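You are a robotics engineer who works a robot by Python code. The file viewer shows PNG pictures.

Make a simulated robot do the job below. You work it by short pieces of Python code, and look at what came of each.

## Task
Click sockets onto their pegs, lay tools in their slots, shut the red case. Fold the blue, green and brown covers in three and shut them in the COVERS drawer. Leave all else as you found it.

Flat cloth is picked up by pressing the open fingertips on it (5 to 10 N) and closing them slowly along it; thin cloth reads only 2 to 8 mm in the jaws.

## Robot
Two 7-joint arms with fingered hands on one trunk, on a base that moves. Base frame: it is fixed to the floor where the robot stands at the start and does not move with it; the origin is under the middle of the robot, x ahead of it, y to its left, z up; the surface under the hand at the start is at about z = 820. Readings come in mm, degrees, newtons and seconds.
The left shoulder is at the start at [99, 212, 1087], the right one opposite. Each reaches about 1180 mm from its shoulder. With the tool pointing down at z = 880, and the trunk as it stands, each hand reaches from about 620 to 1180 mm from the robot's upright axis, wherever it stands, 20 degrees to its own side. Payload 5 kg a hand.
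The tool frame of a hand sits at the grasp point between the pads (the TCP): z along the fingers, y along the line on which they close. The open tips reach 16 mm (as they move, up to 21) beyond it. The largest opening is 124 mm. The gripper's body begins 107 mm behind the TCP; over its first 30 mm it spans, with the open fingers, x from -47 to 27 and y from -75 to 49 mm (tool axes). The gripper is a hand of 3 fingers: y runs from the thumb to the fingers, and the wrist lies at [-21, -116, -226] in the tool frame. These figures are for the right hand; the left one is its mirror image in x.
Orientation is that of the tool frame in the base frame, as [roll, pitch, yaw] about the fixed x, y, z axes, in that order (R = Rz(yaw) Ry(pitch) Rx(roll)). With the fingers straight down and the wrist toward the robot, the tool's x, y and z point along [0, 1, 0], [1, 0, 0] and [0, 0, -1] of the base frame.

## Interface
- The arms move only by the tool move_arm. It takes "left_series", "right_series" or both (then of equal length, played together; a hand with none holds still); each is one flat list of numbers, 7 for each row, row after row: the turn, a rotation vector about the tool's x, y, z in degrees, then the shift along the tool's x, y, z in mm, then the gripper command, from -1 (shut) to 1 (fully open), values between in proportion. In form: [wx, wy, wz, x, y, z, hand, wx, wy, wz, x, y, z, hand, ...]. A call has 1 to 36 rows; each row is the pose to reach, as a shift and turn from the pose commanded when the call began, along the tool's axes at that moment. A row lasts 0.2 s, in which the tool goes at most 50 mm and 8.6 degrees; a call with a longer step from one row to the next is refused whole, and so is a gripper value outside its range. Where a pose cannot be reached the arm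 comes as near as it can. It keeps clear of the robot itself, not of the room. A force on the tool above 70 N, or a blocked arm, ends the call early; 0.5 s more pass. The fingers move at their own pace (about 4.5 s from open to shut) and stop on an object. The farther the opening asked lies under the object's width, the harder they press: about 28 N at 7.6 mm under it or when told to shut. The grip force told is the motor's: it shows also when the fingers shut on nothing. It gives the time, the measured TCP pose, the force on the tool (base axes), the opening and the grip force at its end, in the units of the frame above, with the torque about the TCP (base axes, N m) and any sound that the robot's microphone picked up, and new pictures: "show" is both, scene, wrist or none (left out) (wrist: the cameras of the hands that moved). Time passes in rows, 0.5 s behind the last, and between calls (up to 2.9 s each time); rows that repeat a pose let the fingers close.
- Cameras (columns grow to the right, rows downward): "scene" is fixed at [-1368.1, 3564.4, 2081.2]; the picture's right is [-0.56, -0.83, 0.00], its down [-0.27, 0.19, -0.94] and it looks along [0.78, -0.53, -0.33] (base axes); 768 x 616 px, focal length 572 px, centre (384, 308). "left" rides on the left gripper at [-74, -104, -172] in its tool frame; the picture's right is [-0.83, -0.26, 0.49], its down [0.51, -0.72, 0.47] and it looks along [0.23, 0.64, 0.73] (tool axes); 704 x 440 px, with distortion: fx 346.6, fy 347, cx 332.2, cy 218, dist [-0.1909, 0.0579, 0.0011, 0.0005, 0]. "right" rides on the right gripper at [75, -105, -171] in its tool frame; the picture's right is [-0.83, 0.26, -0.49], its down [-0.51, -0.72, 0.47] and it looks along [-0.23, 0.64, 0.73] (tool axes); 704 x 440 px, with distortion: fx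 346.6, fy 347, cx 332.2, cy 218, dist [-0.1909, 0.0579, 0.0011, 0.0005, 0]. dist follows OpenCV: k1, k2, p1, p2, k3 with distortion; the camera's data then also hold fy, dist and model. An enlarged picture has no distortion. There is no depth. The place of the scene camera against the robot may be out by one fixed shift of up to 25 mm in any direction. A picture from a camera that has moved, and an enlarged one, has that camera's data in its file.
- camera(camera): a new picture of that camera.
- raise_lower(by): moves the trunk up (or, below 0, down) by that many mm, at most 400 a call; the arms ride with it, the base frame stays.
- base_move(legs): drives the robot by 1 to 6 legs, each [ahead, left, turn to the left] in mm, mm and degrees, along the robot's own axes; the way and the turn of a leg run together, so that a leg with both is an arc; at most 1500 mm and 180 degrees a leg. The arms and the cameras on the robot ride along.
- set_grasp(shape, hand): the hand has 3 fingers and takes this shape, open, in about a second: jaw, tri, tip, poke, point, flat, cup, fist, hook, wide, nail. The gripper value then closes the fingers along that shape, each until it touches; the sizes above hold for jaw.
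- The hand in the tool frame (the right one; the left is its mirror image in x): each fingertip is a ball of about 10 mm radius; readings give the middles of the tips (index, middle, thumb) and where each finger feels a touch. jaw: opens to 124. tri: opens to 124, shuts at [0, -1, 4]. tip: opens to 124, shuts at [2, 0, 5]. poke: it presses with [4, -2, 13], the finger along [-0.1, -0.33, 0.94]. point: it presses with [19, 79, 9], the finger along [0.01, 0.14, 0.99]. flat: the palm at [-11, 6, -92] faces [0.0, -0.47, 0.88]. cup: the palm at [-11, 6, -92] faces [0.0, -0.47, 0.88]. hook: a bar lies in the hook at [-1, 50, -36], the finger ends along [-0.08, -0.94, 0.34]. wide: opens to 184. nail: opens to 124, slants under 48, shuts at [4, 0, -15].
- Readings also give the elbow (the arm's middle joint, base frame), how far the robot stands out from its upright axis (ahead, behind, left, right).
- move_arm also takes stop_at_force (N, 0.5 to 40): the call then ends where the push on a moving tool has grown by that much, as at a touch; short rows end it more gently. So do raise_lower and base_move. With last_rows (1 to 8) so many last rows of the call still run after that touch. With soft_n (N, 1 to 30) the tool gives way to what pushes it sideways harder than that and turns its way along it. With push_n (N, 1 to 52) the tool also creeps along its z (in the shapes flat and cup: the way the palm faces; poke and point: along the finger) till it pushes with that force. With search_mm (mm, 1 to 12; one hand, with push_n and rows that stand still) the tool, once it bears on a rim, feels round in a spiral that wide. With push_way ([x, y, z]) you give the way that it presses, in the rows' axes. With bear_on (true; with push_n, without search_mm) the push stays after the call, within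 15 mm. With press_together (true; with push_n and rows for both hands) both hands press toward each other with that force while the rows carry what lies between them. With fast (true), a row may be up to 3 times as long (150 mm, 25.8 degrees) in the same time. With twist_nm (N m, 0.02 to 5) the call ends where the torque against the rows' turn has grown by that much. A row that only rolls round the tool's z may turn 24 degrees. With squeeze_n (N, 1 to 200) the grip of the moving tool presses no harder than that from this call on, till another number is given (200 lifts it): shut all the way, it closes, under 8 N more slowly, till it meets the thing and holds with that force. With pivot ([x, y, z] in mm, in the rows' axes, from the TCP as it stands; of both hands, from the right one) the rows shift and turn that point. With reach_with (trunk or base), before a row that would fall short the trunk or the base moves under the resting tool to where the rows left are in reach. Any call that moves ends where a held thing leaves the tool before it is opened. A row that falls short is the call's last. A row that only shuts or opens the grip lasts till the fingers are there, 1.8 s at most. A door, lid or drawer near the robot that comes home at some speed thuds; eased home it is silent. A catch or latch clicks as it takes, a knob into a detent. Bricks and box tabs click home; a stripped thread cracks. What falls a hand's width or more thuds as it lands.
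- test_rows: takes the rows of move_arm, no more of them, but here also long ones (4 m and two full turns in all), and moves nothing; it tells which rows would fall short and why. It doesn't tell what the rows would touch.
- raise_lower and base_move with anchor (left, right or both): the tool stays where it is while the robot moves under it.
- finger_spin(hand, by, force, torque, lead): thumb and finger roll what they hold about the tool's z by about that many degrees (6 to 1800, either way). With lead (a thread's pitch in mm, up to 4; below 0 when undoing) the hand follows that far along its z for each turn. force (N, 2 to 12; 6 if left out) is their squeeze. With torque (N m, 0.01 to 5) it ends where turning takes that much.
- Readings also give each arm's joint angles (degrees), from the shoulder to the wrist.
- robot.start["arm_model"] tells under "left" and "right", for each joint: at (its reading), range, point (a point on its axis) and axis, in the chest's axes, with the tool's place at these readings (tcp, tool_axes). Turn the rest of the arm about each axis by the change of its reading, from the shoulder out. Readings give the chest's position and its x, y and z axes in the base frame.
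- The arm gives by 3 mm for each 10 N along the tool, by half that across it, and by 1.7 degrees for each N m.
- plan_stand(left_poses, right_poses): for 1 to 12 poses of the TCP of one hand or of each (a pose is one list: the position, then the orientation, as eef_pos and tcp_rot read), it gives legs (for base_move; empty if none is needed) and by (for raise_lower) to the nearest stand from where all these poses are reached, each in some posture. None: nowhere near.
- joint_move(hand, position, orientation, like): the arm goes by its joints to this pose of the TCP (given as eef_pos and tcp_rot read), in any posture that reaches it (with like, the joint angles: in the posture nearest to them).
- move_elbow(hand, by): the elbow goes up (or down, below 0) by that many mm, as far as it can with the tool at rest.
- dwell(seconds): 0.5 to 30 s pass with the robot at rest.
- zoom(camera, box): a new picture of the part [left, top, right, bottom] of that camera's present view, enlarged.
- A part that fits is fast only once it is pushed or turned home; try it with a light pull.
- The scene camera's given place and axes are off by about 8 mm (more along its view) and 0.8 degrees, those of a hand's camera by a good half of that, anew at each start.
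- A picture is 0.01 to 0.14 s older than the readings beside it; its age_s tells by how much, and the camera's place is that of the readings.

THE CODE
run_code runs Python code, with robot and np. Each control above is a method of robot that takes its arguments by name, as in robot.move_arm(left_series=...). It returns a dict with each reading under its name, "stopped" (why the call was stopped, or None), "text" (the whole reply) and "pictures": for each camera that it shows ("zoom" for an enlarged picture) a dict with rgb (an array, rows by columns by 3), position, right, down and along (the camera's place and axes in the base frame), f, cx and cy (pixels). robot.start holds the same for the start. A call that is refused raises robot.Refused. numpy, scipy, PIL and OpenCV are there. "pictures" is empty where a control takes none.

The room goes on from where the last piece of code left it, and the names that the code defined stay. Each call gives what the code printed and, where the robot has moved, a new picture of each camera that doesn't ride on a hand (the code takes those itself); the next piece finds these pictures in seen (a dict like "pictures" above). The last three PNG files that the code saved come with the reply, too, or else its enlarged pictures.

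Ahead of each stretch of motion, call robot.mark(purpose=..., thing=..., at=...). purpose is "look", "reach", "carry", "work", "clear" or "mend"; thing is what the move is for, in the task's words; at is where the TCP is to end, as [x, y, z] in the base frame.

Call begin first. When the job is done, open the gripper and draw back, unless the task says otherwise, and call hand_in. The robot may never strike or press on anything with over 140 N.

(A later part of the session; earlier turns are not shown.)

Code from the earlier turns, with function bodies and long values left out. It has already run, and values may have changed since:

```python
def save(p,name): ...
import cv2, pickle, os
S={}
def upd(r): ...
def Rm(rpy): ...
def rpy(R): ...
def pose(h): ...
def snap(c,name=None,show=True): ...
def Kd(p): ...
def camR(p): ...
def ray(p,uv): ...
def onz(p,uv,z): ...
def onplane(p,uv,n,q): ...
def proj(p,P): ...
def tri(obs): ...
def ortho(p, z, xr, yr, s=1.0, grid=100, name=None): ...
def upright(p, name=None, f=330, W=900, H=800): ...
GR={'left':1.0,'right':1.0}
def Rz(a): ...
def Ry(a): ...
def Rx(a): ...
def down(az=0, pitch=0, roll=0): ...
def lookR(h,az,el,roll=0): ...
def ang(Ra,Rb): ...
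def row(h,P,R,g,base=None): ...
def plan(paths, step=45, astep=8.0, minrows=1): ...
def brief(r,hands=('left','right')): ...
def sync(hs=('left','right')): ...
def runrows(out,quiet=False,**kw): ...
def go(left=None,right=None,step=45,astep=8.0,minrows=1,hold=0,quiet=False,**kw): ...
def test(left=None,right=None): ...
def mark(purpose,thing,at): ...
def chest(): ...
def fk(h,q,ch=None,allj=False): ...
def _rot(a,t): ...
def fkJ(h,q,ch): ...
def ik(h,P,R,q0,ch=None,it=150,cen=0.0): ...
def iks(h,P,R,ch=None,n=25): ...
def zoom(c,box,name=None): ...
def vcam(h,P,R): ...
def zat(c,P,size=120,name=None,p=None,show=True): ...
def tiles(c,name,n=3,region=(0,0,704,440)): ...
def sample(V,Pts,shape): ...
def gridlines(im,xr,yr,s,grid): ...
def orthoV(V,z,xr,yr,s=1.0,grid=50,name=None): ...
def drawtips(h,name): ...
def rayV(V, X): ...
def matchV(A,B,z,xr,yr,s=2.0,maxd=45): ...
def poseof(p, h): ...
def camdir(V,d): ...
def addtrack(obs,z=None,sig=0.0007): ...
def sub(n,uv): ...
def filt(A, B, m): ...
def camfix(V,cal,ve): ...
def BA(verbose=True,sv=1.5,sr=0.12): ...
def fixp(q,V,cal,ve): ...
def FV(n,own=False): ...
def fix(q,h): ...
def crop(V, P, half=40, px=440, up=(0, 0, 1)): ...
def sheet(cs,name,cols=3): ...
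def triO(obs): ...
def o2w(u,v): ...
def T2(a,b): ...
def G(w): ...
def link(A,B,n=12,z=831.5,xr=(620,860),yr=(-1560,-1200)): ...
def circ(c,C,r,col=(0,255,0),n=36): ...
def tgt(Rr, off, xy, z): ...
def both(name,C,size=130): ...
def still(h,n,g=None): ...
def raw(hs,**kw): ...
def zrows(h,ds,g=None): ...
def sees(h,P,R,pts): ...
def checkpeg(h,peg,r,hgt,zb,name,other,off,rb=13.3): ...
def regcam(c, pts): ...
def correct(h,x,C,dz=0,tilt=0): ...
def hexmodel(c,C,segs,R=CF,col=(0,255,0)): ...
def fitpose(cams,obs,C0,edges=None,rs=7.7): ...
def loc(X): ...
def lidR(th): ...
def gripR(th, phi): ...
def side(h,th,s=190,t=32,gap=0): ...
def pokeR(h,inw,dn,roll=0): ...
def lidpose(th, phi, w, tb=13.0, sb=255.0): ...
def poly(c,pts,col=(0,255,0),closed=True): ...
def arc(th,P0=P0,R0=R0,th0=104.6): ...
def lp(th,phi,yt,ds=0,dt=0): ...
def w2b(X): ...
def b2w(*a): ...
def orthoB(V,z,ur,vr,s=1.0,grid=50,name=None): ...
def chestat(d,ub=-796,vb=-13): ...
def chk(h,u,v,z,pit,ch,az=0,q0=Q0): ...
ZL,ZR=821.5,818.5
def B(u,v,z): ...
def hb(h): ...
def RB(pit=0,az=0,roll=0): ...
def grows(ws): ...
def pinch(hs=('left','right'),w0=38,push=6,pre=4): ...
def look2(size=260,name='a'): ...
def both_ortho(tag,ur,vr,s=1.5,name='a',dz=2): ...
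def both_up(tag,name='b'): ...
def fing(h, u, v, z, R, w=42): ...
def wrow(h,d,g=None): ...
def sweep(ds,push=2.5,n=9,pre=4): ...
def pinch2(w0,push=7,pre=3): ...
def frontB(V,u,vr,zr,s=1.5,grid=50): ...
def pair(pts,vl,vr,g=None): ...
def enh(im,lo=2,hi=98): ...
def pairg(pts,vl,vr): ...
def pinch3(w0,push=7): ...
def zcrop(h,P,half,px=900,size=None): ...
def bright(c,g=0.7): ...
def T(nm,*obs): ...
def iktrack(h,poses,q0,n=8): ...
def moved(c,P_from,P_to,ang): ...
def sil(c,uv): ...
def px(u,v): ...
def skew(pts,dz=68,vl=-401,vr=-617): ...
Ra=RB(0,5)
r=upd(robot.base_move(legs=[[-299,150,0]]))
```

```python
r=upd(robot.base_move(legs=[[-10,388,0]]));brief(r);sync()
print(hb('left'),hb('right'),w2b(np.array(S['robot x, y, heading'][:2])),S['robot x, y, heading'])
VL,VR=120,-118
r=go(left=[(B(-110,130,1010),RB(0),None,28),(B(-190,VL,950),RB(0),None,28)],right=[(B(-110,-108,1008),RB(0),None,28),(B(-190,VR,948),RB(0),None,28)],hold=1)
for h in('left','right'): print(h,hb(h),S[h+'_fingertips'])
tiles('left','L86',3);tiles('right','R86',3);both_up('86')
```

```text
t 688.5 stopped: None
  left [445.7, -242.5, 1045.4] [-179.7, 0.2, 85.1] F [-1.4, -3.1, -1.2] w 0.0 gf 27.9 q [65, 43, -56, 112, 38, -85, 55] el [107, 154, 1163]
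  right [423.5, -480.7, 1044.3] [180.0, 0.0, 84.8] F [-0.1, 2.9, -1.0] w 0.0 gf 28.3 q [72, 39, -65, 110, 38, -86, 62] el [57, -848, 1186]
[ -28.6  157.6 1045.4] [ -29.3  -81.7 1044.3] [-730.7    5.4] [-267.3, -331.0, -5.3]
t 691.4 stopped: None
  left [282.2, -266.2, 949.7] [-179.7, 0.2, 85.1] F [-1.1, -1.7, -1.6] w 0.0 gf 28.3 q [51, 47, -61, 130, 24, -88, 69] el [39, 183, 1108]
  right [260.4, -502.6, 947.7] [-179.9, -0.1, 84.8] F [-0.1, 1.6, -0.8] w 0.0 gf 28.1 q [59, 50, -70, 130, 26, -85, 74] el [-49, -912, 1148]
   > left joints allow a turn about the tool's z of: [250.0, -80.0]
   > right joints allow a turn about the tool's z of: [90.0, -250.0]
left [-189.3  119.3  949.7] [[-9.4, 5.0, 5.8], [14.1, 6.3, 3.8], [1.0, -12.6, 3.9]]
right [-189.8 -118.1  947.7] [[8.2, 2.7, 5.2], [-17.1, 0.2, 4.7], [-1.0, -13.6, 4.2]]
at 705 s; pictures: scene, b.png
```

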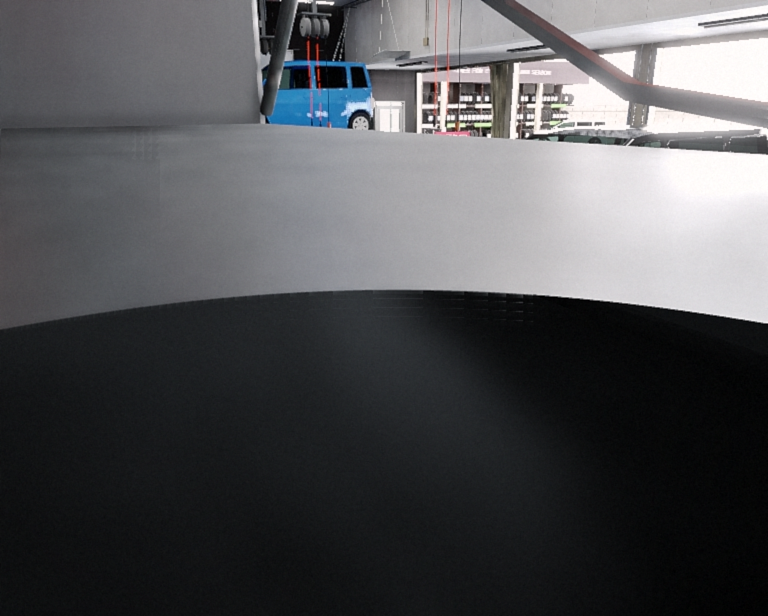

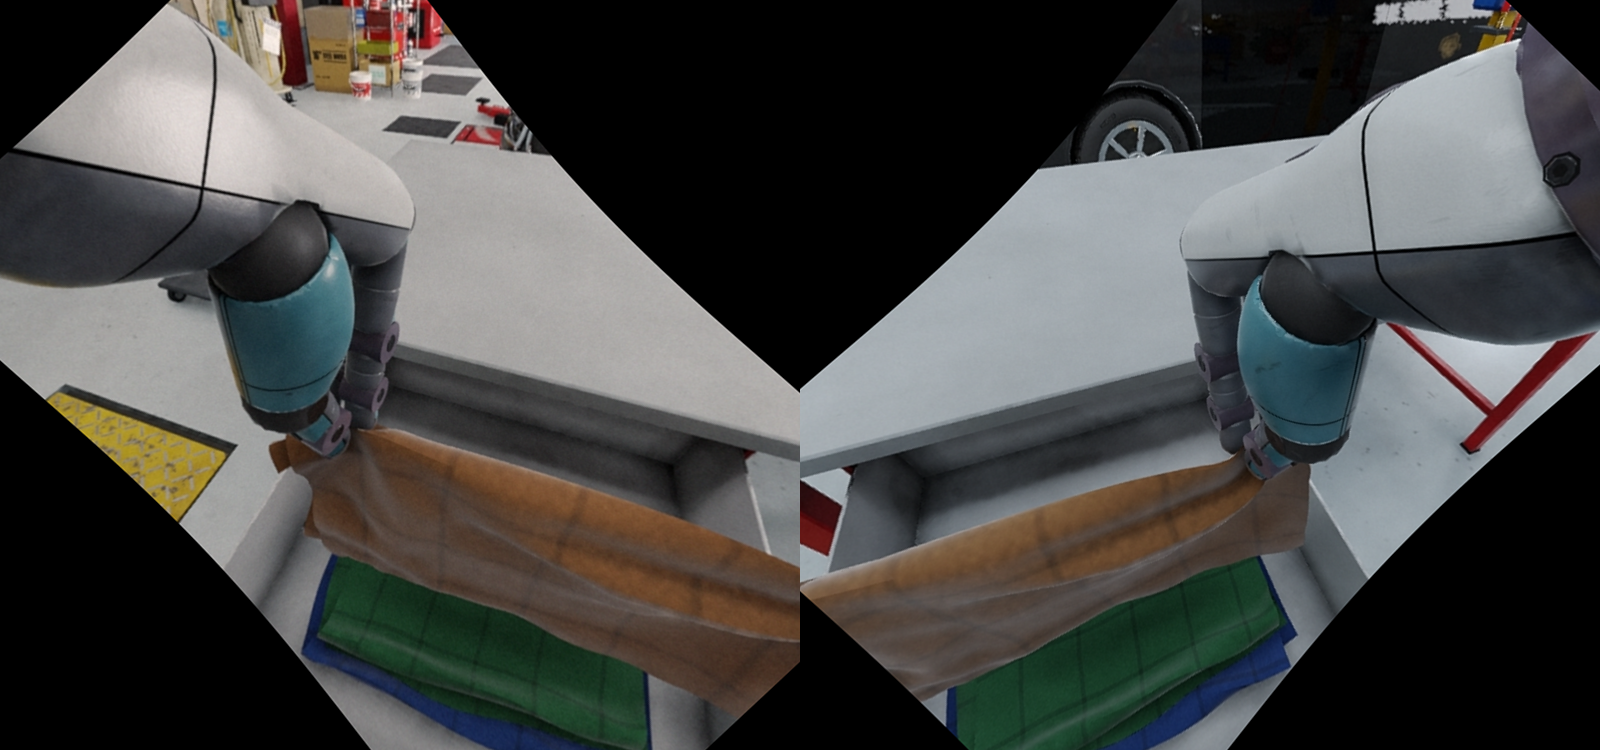

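```python
def ncc_z(nL,nR,ur,vr,zs,dzR=-2):
    VL_,VR_=FV(nL,True),FV(nR,True);out=[]
    for z in zs:
        a=orthoB(VL_,z,ur,vr,1.5,grid=0).astype(np.float32).sum(2);b=orthoB(VR_,z+dzR,ur,vr,1.5,grid=0).astype(np.float32).sum(2)
        a=np.log(a+5);b=np.log(b+5)
        a=cv2.GaussianBlur(a,(0,0),1.5)-cv2.GaussianBlur(a,(0,0),8);b=cv2.GaussianBlur(b,(0,0),1.5)-cv2.GaussianBlur(b,(0,0),8)
        out.append(cv2.matchTemplate(a,b[9:-9,:],cv2.TM_CCOEFF_NORMED).max())
    i=int(np.argmax(out));return zs[i],round(float(out[i]),2)
zs=list(range(646,700,2))
for ur in((-170,-125),(-225,-180)):
    print(ur,[ncc_z('L67','R67',ur,vr,zs) for vr in((-120,-40),(-40,40),(30,100))])
print([ncc_z('L55','R55',(-200,-130),vr,zs) for vr in((-120,-40),(-40,40),(30,100))])
sheet([orthoB(FV('L86',True),660,(-340,-120),(-230,230),1.9),orthoB(FV('R86',True),658,(-340,-120),(-230,230),1.9)],'a',2)
```

```text
(-170, -125) [(658, 0.64), (652, 0.32), (662, 0.53)]
(-225, -180) [(650, 0.52), (650, 0.73), (648, 0.63)]
[(648, 0.58), (646, 0.86), (680, 0.16)]
at 705 s; pictures: a.png
```

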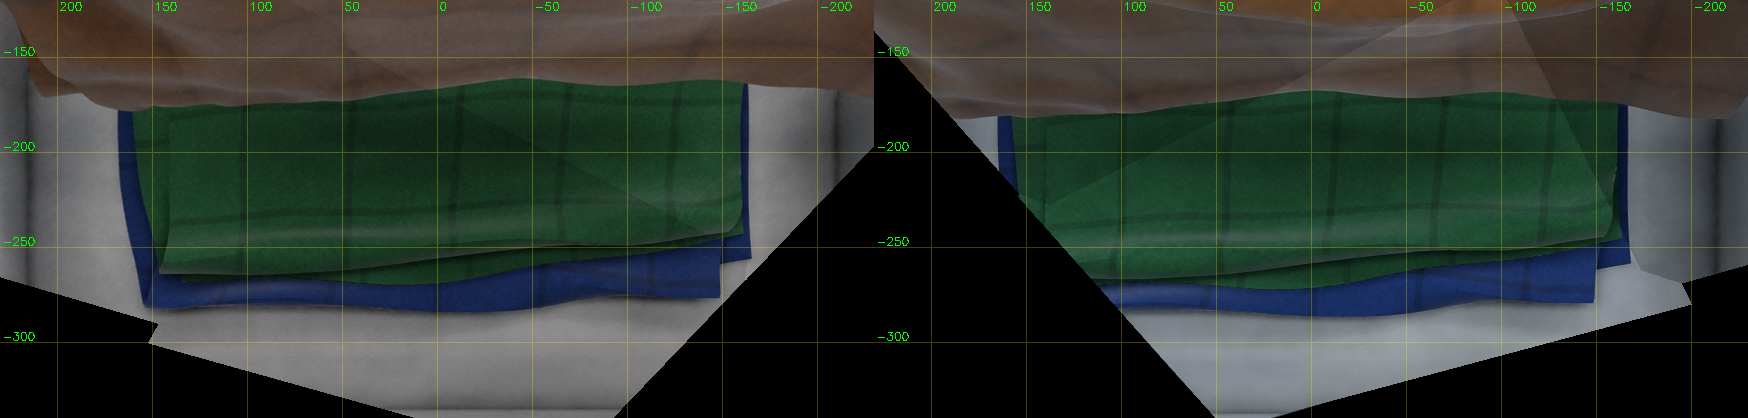

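```python
ZT=660;VL,VR=119,-118
r=go(**pair([(-245,890,0,22),(-278,ZT+188,0,18),(-274,ZT+172,0,12),(-256,ZT+151,-3,15),(-200,ZT+97,-13,16),(-156,ZT+54,-22,16),(-130,ZT+33,-26,12)],VL,VR))
for h in('left','right'): print(h,hb(h),S[h+'_fingertips'])
tiles('left','L87',3);tiles('right','R87',3);both_up('87')
sheet([orthoB(FV('L87',True),665,(-350,-50),(-250,250),1.6),orthoB(FV('R87',True),663,(-350,-50),(-250,250),1.6)],'a',2)
```

```text
t 714.8 stopped: None
  left [341.3, -272.1, 694.0] [-154.0, 0.1, 84.7] F [0.0, -2.5, -1.1] w 0.0 gf 27.9 q [51, 33, -68, 87, 41, -72, 52] el [69, 86, 1050]
  right [320.4, -508.5, 690.7] [-154.0, -0.1, 85.0] F [-0.5, 1.9, -0.7] w 0.0 gf 28.1 q [56, 35, -76, 87, 45, -69, 55] el [3, -817, 1077]
   > left joints allow a turn about the tool's z of: [130.0, -140.0]
   > right joints allow a turn about the tool's z of: [140.0, -130.0]
left [-129.9  118.7  694. ] [[-9.4, 5.0, 5.8], [14.1, 6.3, 3.8], [0.9, -10.6, 4.2]]
right [-129.5 -118.6  690.7] [[8.2, 2.7, 5.2], [-17.1, 0.2, 4.7], [-1.0, -13.6, 4.2]]
at 728 s; pictures: scene, b.png, a.png
```

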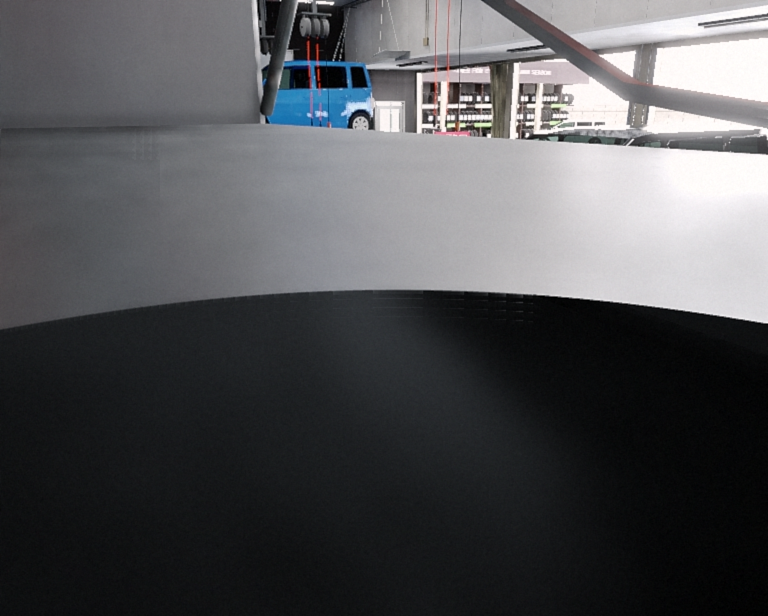

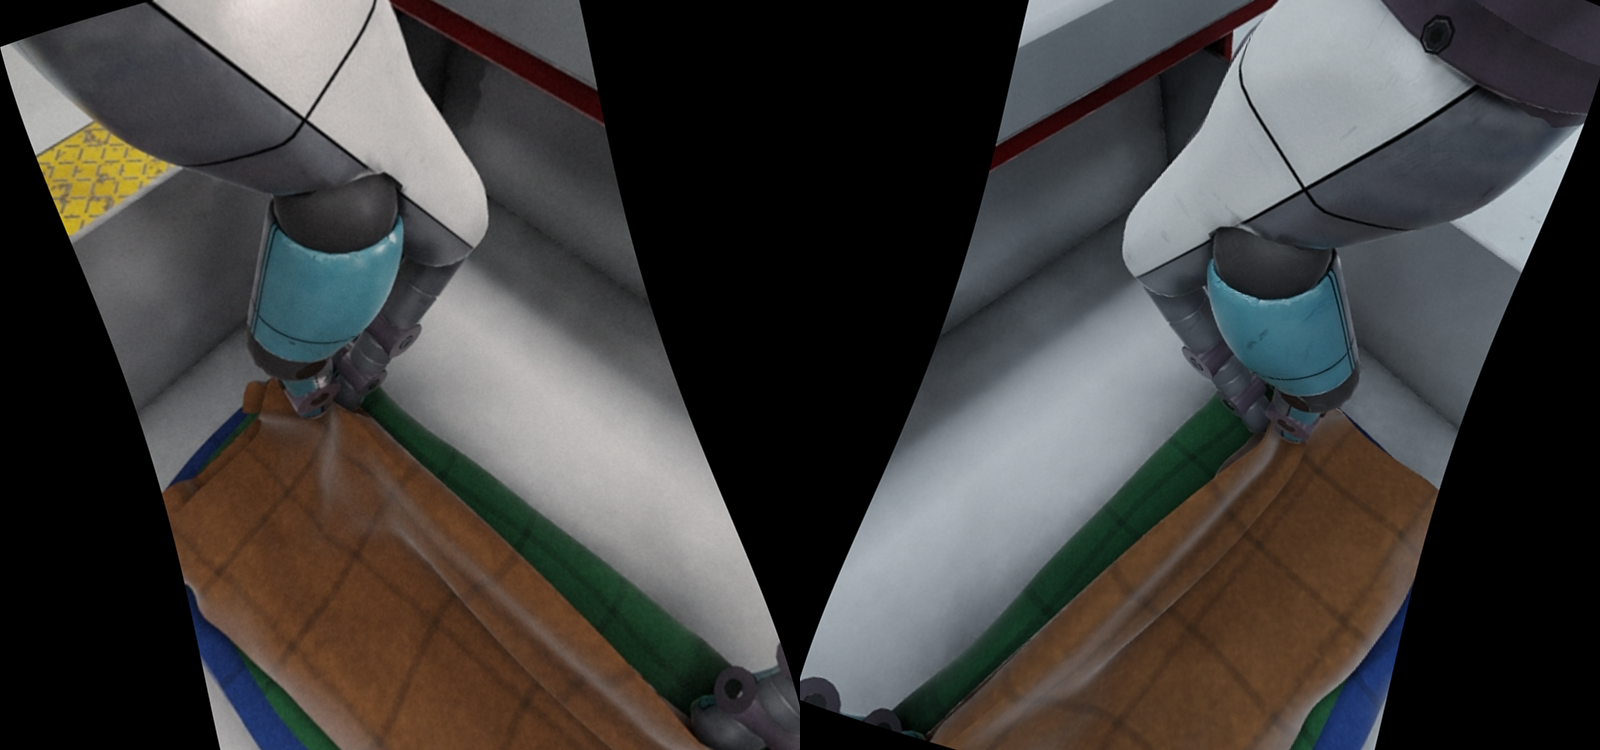

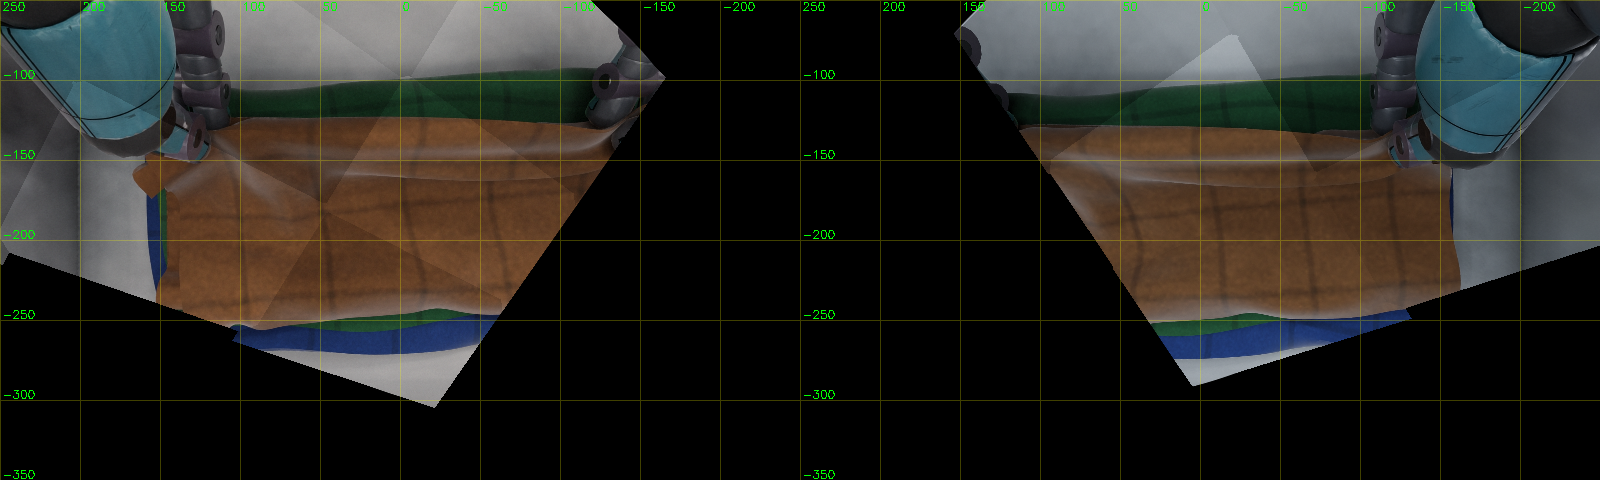

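```python
mark('clear','brown cover',B(-170,VR,900))
r=go(**pairg([(-128,ZT+34,-26,14,1.2),(-123,ZT+36,-23,30,2.5),(-102,ZT+34,-14,36,8),(-84,ZT+40,-5,38,9),(-85,ZT+105,-2,42,22),(-185,900,0,48,35)],VL,VR))
for h in('left','right'): print(h,hb(h),S[h+'_fingertips'])
tiles('left','L88',4);tiles('right','R88',4);both_up('88')
sheet([orthoB(FV('L88',True),665,(-330,-30),(-220,220),2),orthoB(FV('R88',True),663,(-330,-30),(-220,220),2)],'a',2)
```

```text
t 734.0 stopped: None
  left [287.0, -266.4, 901.3] [179.9, -0.2, 84.8] F [-0.8, -0.9, -1.5] w 45.4 gf 0.0 q [49, 47, -64, 126, 19, -84, 69] el [27, 182, 1095]
  right [264.8, -503.3, 898.6] [-180.0, -0.1, 84.8] F [0.0, 0.3, -0.6] w 47.1 gf 0.1 q [56, 50, -72, 126, 21, -80, 74] el [-58, -907, 1131]
   > left joints allow a turn about the tool's z of: [250.0, -40.0]
   > right joints allow a turn about the tool's z of: [90.0, -250.0]
left [-184.5  119.5  901.3] [[-9.1, 32.9, 4.9], [15.6, 33.0, 4.6], [1.1, -33.5, 4.1]]
right [-185.3 -118.4  898.6] [[8.7, 32.7, 5.0], [-15.9, 34.0, 6.1], [-1.4, -34.5, 3.3]]
at 734 s; pictures: scene, b.png, a.png
```

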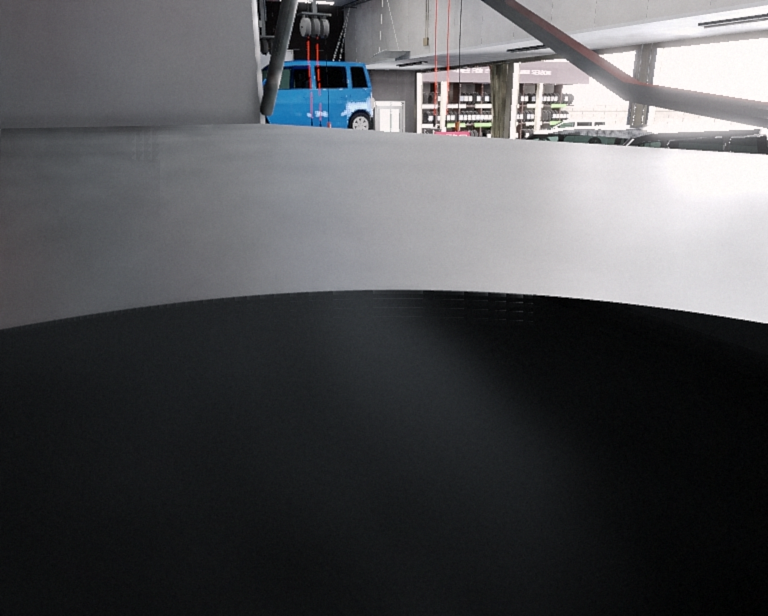

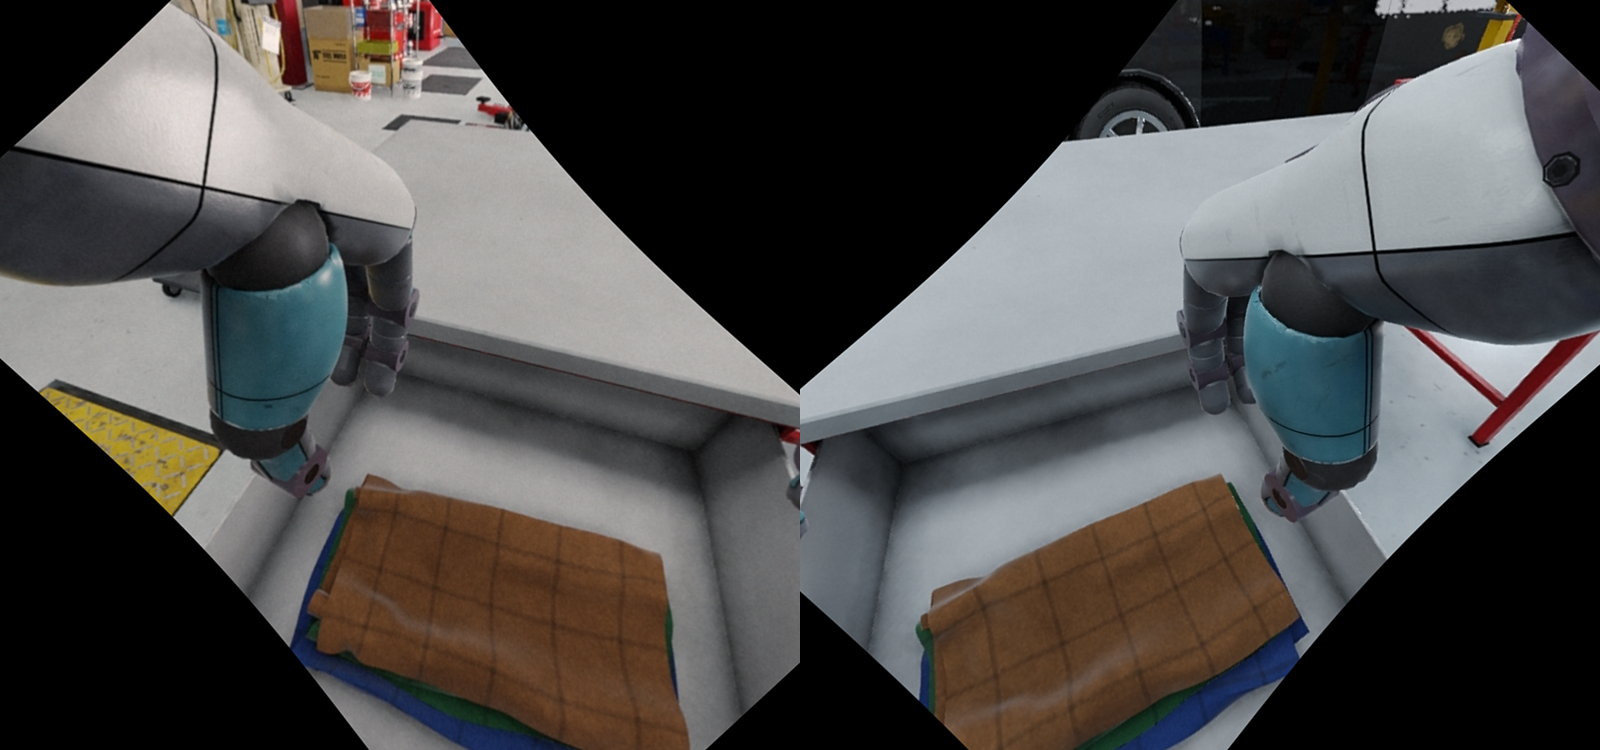

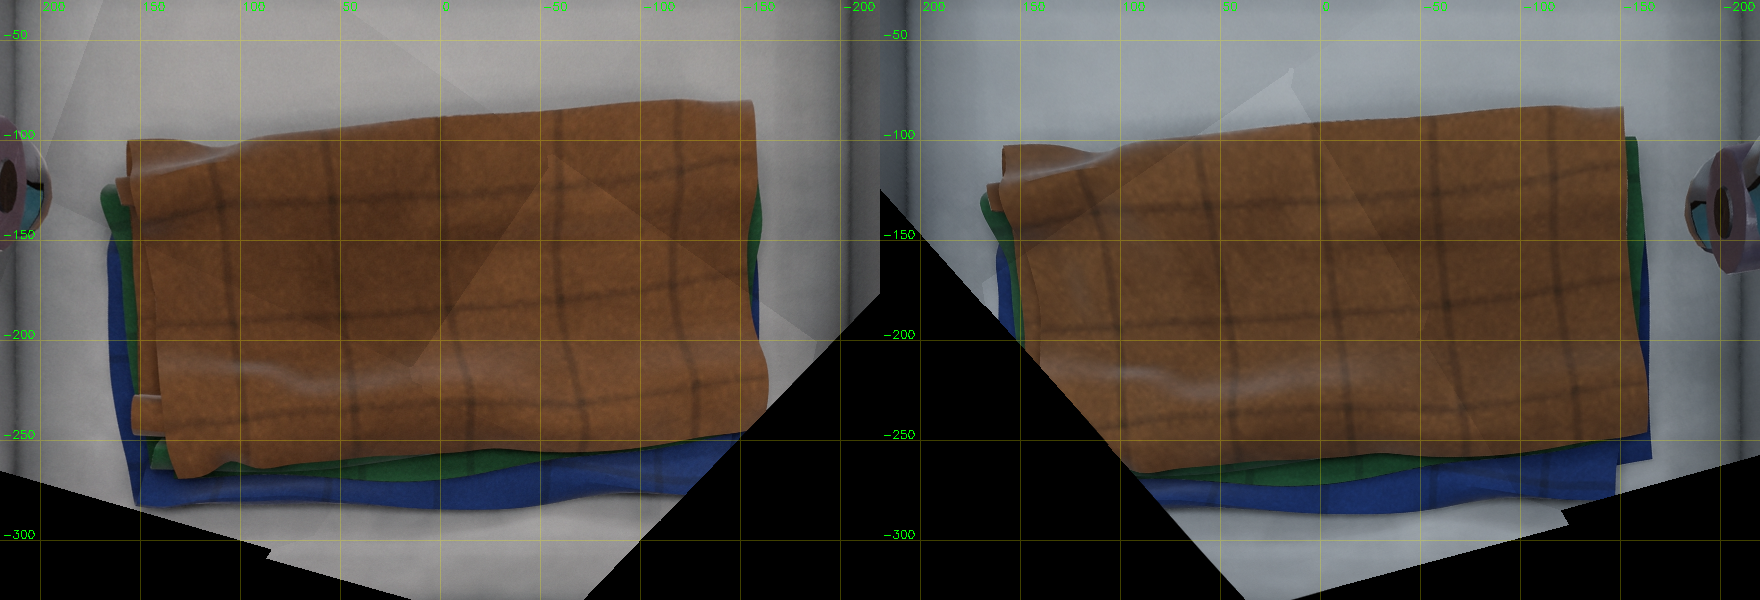

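```python
mark('reach','COVERS drawer handle',B(-403,-3,720))
r=upd(robot.base_move(legs=[[-90,0,0]]));brief(r);sync()
print(hb('left'),hb('right'),w2b(np.array(S['robot x, y, heading'][:2])))
Rh=RB(50);zt=Rh[:,2];Pb=B(-404,-3,720)
Rr=[(B(-380,-55,865),RB(22),G(38),35),(B(-432,-12,800),RB(44),G(32),25),(Pb-zt*45,Rh,G(30),18)]
t=test(right=[w[:2] for w in Rr]+[(Pb,Rh),(B(-200,-3,720),Rh),(B(-15,-3,720),Rh)])
if 'every row' in t['text']:
    r=go(right=Rr);print(hb('right'))
    tiles('right','R89',3);tiles('left','L89',3)
    sheet([crop(FV('R89',True),B(-404,0,720),110,700),frontB('R89',-404,(-110,110),(660,800),3.18,20)[:445].repeat(1,0).copy() if False else cv2.resize(frontB('R89',-404,(-110,110),(610,830),3,20),(700,700))],'a',2)
    cc=crop(FV('R89',True),B(-404,0,720),110,700)
    print(proj(cc,[B(-404,60,721),B(-404,0,721),B(-362,71,721)]).round())
```

```text
t 735.8 stopped: None
  left [198.5, -259.7, 899.7] [-179.9, 0.1, 84.7] F [-0.6, -0.7, -1.3] w 45.4 gf 0.1 q [49, 47, -64, 126, 19, -83, 69] el [-61, 190, 1095]
  right [176.1, -495.9, 898.0] [-180.0, -0.1, 84.7] F [0.2, 0.2, -0.9] w 47.1 gf 0.1 q [56, 50, -72, 126, 21, -80, 74] el [-148, -899, 1131]
[-273.2  118.3  899.7] [-274.3 -119.   898. ] [-820.8    4.3]
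every row is in reach
right fingertips at the last pose, as now bent (base frame): [[470.0, -397.0, 742.0], [469.0, -422.0, 743.0], [425.0, -403.0, 692.0]]
t 739.1 stopped: None
  right [22.8, -366.1, 749.4] [130.1, 0.0, 84.9] F [0.2, 0.6, -0.1] w 29.8 gf 0.0 q [30, 33, -98, 108, -72, -92, 106] el [-252, -779, 964]
   > right joints allow a turn about the tool's z of: [110.0, -190.0]
[-438.7   -3.5  749.4]
[[154. 361.]
 [350. 347.]
 [115. 331.]]
at 739 s; pictures: scene, a.png
```

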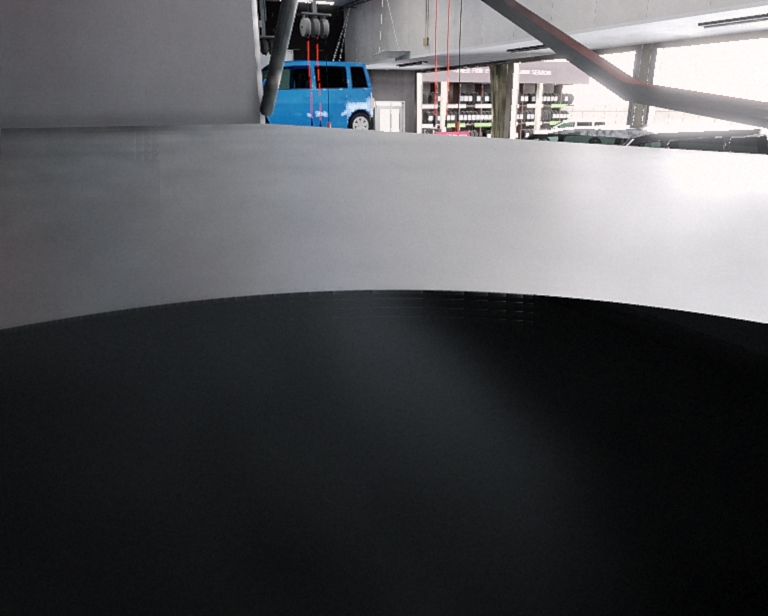

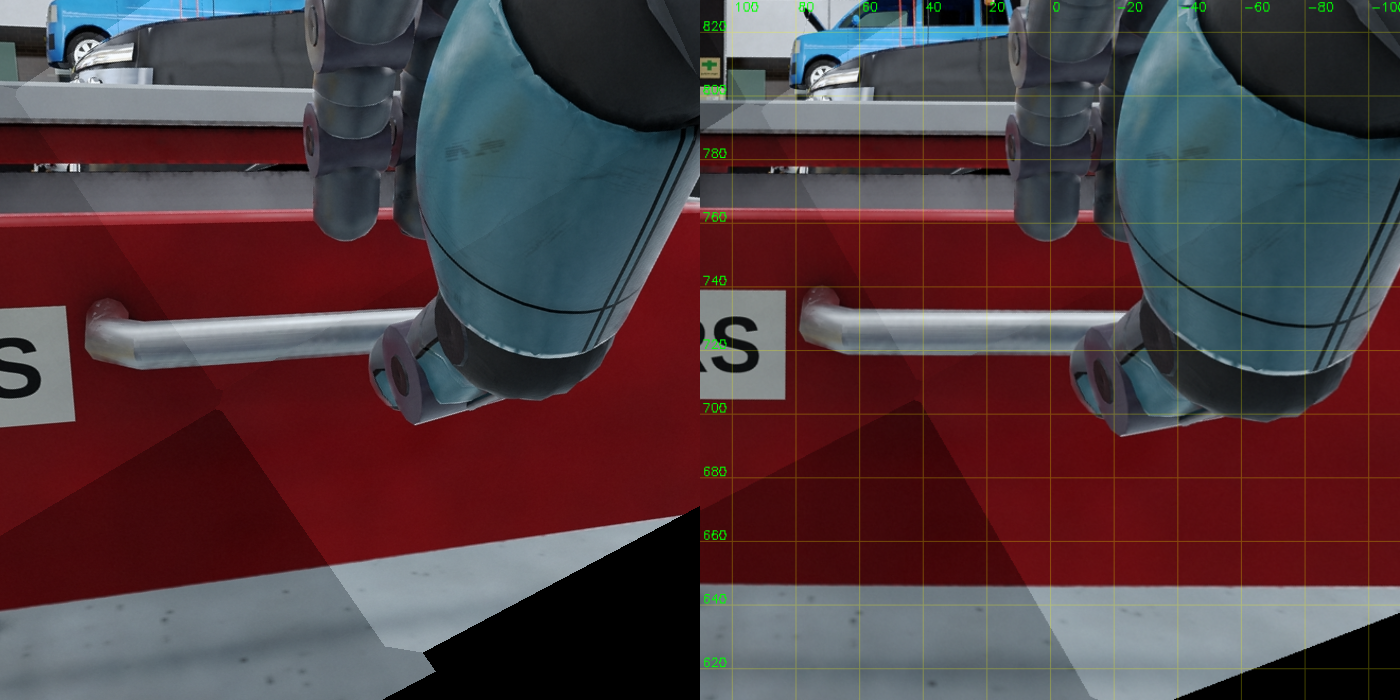

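```python
Pb=B(-400,-3,723)
r=go(right=[(Pb-zt*20,Rh,G(30),14),(Pb,Rh,G(28),8)],stop_at_force=10)
print(hb('right'))
r=raw(['right'],right_series=grows([0,0]));GR['right']=-1
print(hb('right'),S['right_fingertips'],S.get('right_touch'))
p0=hb('right').copy()
if 2<S['right_gripper_width']<16 or any(x is not None for x in S.get('right_touch',[None])):
    mark('work','COVERS drawer',B(-20,p0[1],p0[2]))
    ds=list(np.cumsum([6,12]+[18]*17+[10]))
    r=raw(['right'],right_series=[x for d in ds for x in wrow('right',[d,0,0])],soft_n=8)
    print(hb('right'),S['right_fingertips'])
    tiles('left','L90',3);tiles('right','R90',2);both_up('90')
```

```text
t 741.3 stopped: None
  right [61.2, -369.5, 723.4] [130.1, 0.0, 84.9] F [0.1, 0.2, -0.2] w 28.1 gf 0.0 q [31, 32, -97, 103, -70, -89, 110] el [-236, -770, 962]
   > right joints allow a turn about the tool's z of: [110.0, -190.0]
[-400.1   -3.4  723.4]
t 743.1 stopped: None
  right [63.8, -370.4, 719.8] [130.2, 0.1, 84.9] F [4.3, 1.0, -5.0] w 2.3 gf 28.1 q [32, 32, -97, 102, -70, -88, 110] el [-235, -769, 962]
   > left_mean force: [-0.94, -0.83, -1.29]
   > right_mean force: [0.99, 0.44, -0.69]
   > right_touch: [[8.9, 5.4, -4.4], [-16.0, 3.5, -3.2], [1.2, -7.0, -5.9]]
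   > right joints allow a turn about the tool's z of: [110.0, -190.0]
[-397.4   -4.1  719.8] [[7.4, 7.1, 4.0], [-14.9, 4.6, 4.6], [0.9, -11.8, 2.7]] [[8.9, 5.4, -4.4], [-16.0, 3.5, -3.2], [1.2, -7.0, -5.9]]
t 745.9 stopped: stopped in row 12 (right hand): the held thing left the tool; the commanded pose is now the measured one
  right [216.5, -383.6, 712.1] [132.4, 0.0, 84.7] F [5.7, 1.5, -0.3] w 0.0 gf 27.8 q [37, 29, -87, 93, -61, -74, 111] el [-183, -751, 971]
   > right_touch: [[7.4, 8.5, -15.0], -, -]
   > right joints allow a turn about the tool's z of: [130.0, -200.0]
   > stopped in row 12 (right hand): the held thing left the tool; the commanded pose is now the measured one
[-244.2   -3.5  712.1] [[6.3, 5.2, 2.9], [-15.3, 0.8, 1.8], [-1.3, -7.9, 2.5]]
at 746 s; pictures: scene, b.png
```

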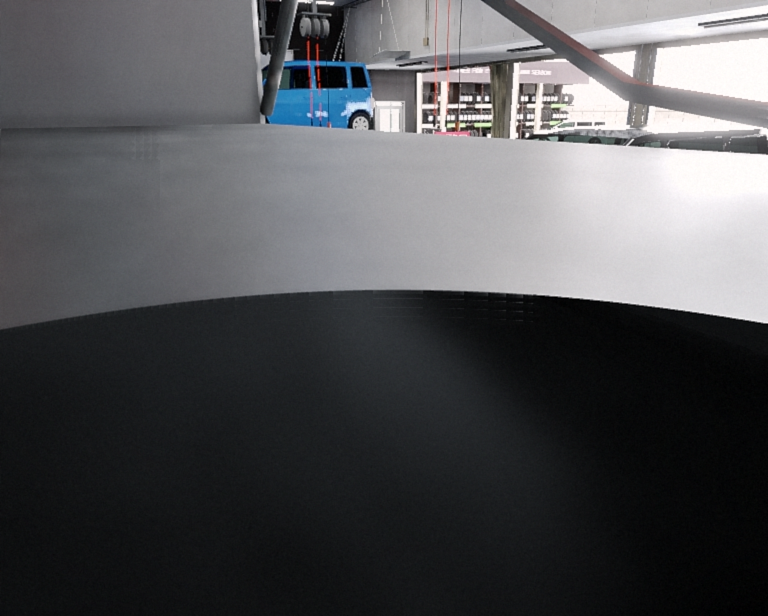

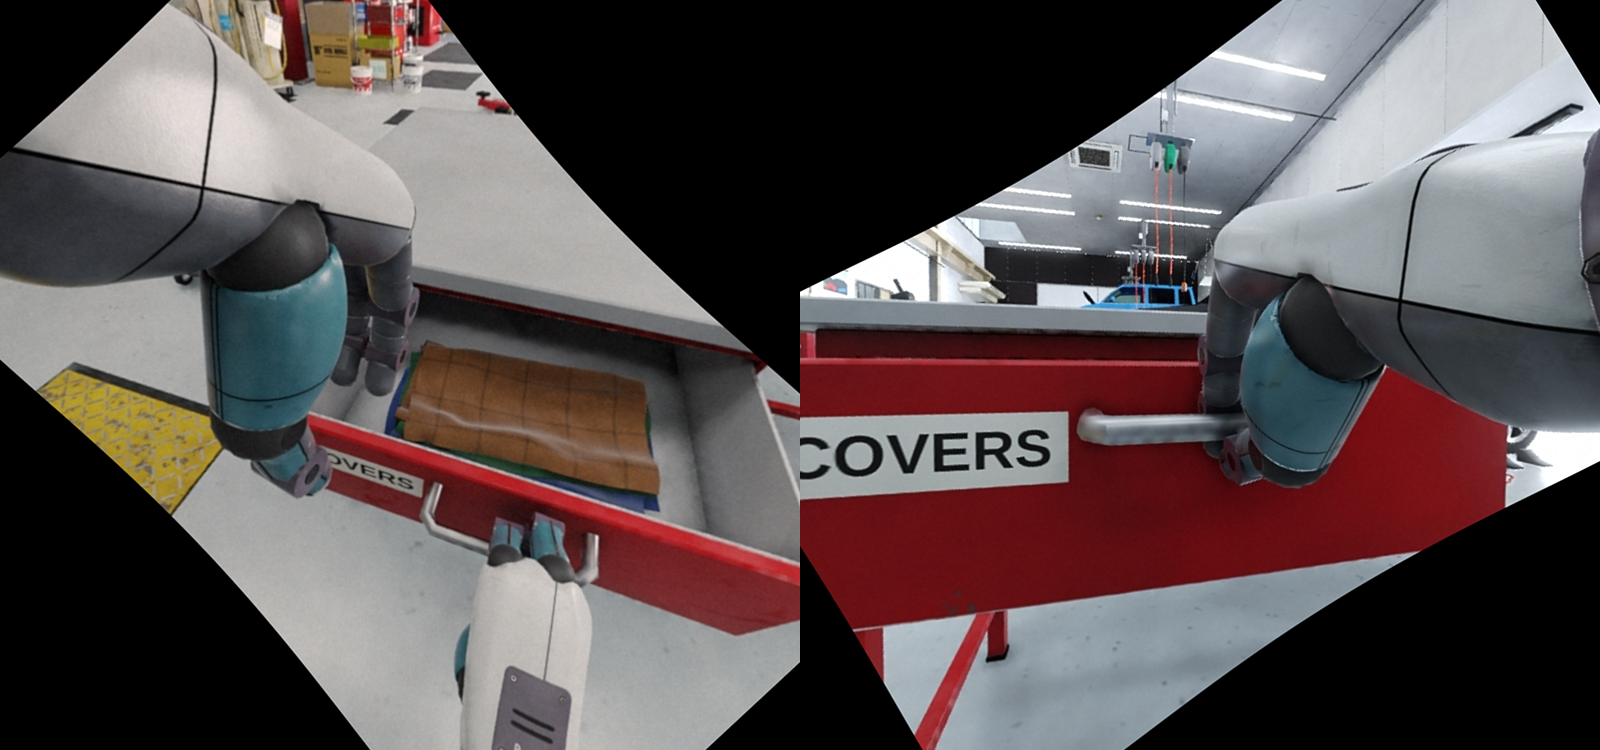

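```python
ds=list(np.cumsum([6,11]+[15]*10+[9]))
r=raw(['right'],right_series=[x for d in ds for x in wrow('right',[d,0,0])])
print(hb('right'),S['right_fingertips'])
if not r['stopped']:
    n=int(np.ceil((0-hb('right')[0])/4))
    r=raw(['right'],right_series=[x for k in range(1,n+1) for x in wrow('right',[4*k,0,0])],stop_at_force=14)
    print(hb('right'),S['right_fingertips'])
tiles('left','L91',3);tiles('right','R91',2);both_up('91')
```

```text
t 749.2 stopped: None
  right [387.6, -398.2, 709.5] [132.4, 0.1, 84.8] F [-5.4, 0.7, -1.2] w 0.0 gf 27.9 q [47, 21, -84, 73, -55, -61, 117] el [-98, -700, 994]
   > right_touch: [[13.7, 4.6, -18.0], -, [-0.6, -7.3, -22.4]]
   > right joints allow a turn about the tool's z of: [80.0, -120.0]
[-72.4  -2.7 709.5] [[10.9, 0.4, 3.2], [-15.3, 0.8, 1.8], [-1.5, -7.0, 2.1]]
t 753.7 stopped: stopped in row 19 (right hand): the force on the tool changed by as much as was asked; the commanded pose now lies on the row's line, as far along as the tool got
  right [455.5, -403.0, 706.6] [131.8, 0.2, 85.0] F [-3.3, 0.2, -0.2] w 0.0 gf 28.3 q [51, 16, -83, 61, -57, -55, 122] el [-65, -661, 1004]
   > right_touch: [-, [-14.5, 25.0, 1.4], [-0.9, -9.1, -24.7]]
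   > right joints allow a turn about the tool's z of: [80.0, -230.0]
   > heard: thud
   > stopped in row 19 (right hand): the force on the tool changed by as much as was asked; the commanded pose now lies on the row's line, as far along as the tool got
[ -4.4  -1.4 706.6] [[5.3, 2.0, 3.1], [-15.3, 0.8, 1.8], [-3.1, -7.6, 2.3]]
at 754 s; pictures: scene, b.png
```

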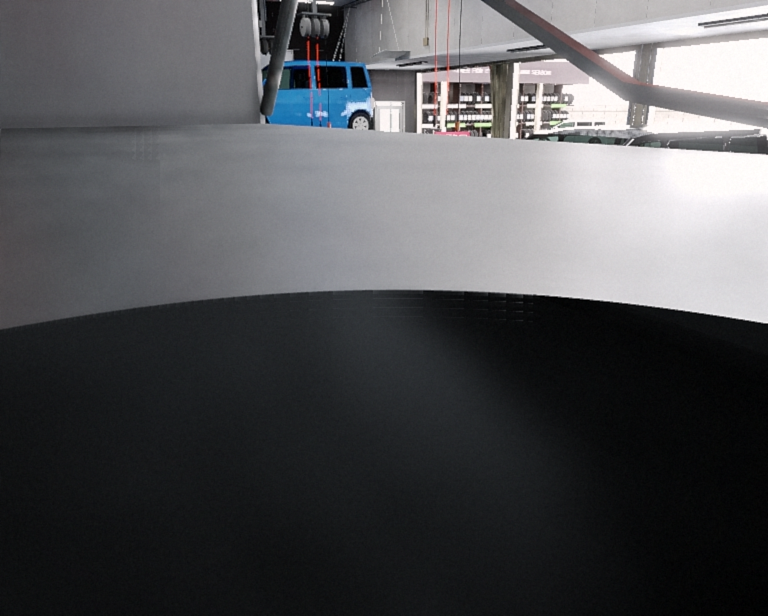

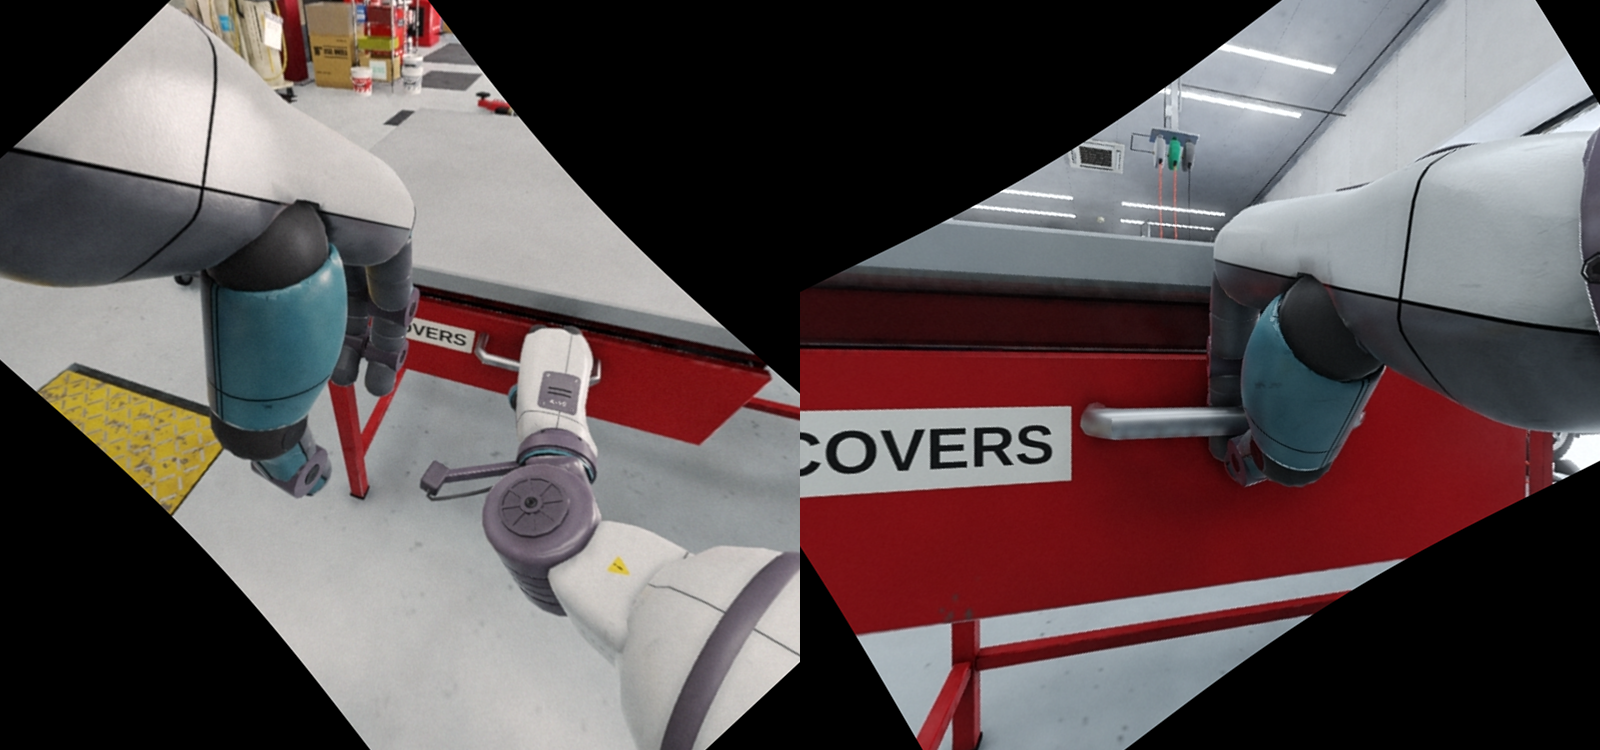

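```python
Ph,Rq=pose('right');zt=Rq[:,2]
mark('clear','COVERS drawer handle',Ph-zt*95)
r=go(right=[(Ph-zt*6,Rq,G(8),2),(Ph-zt*11,Rq,G(16),1.7),(Ph-zt*16,Rq,G(24),1.7),(Ph-zt*40,Rq,G(26),8),(Ph-zt*94,Rq,G(44),20)])
print(hb('right'),S['right_fingertips'])
tiles('right','R92',3);tiles('left','L92',3)
sheet([frontB('R46',18,(-60,260),(610,830),2.5,20),frontB('R92',18,(-60,260),(610,830),2.5,20)],'a',2)
sheet([crop(FV('L45',True),B(10,-100,760),170,800),crop(FV('L92',True),B(10,-100,760),170,800)],'b',2)
```

```text
t 757.1 stopped: None
  right [386.3, -397.4, 769.8] [132.2, 0.2, 84.9] F [0.1, 0.1, -0.1] w 44.5 gf 0.1 q [48, 25, -82, 83, -51, -62, 109] el [-99, -728, 1007]
   > right joints allow a turn about the tool's z of: [50.0, -120.0]
[-73.8  -2.  769.8] [[7.7, 32.2, 5.5], [-16.1, 31.6, 4.9], [0.1, -33.3, 4.2]]
at 757 s; pictures: scene, a.png, b.png
```

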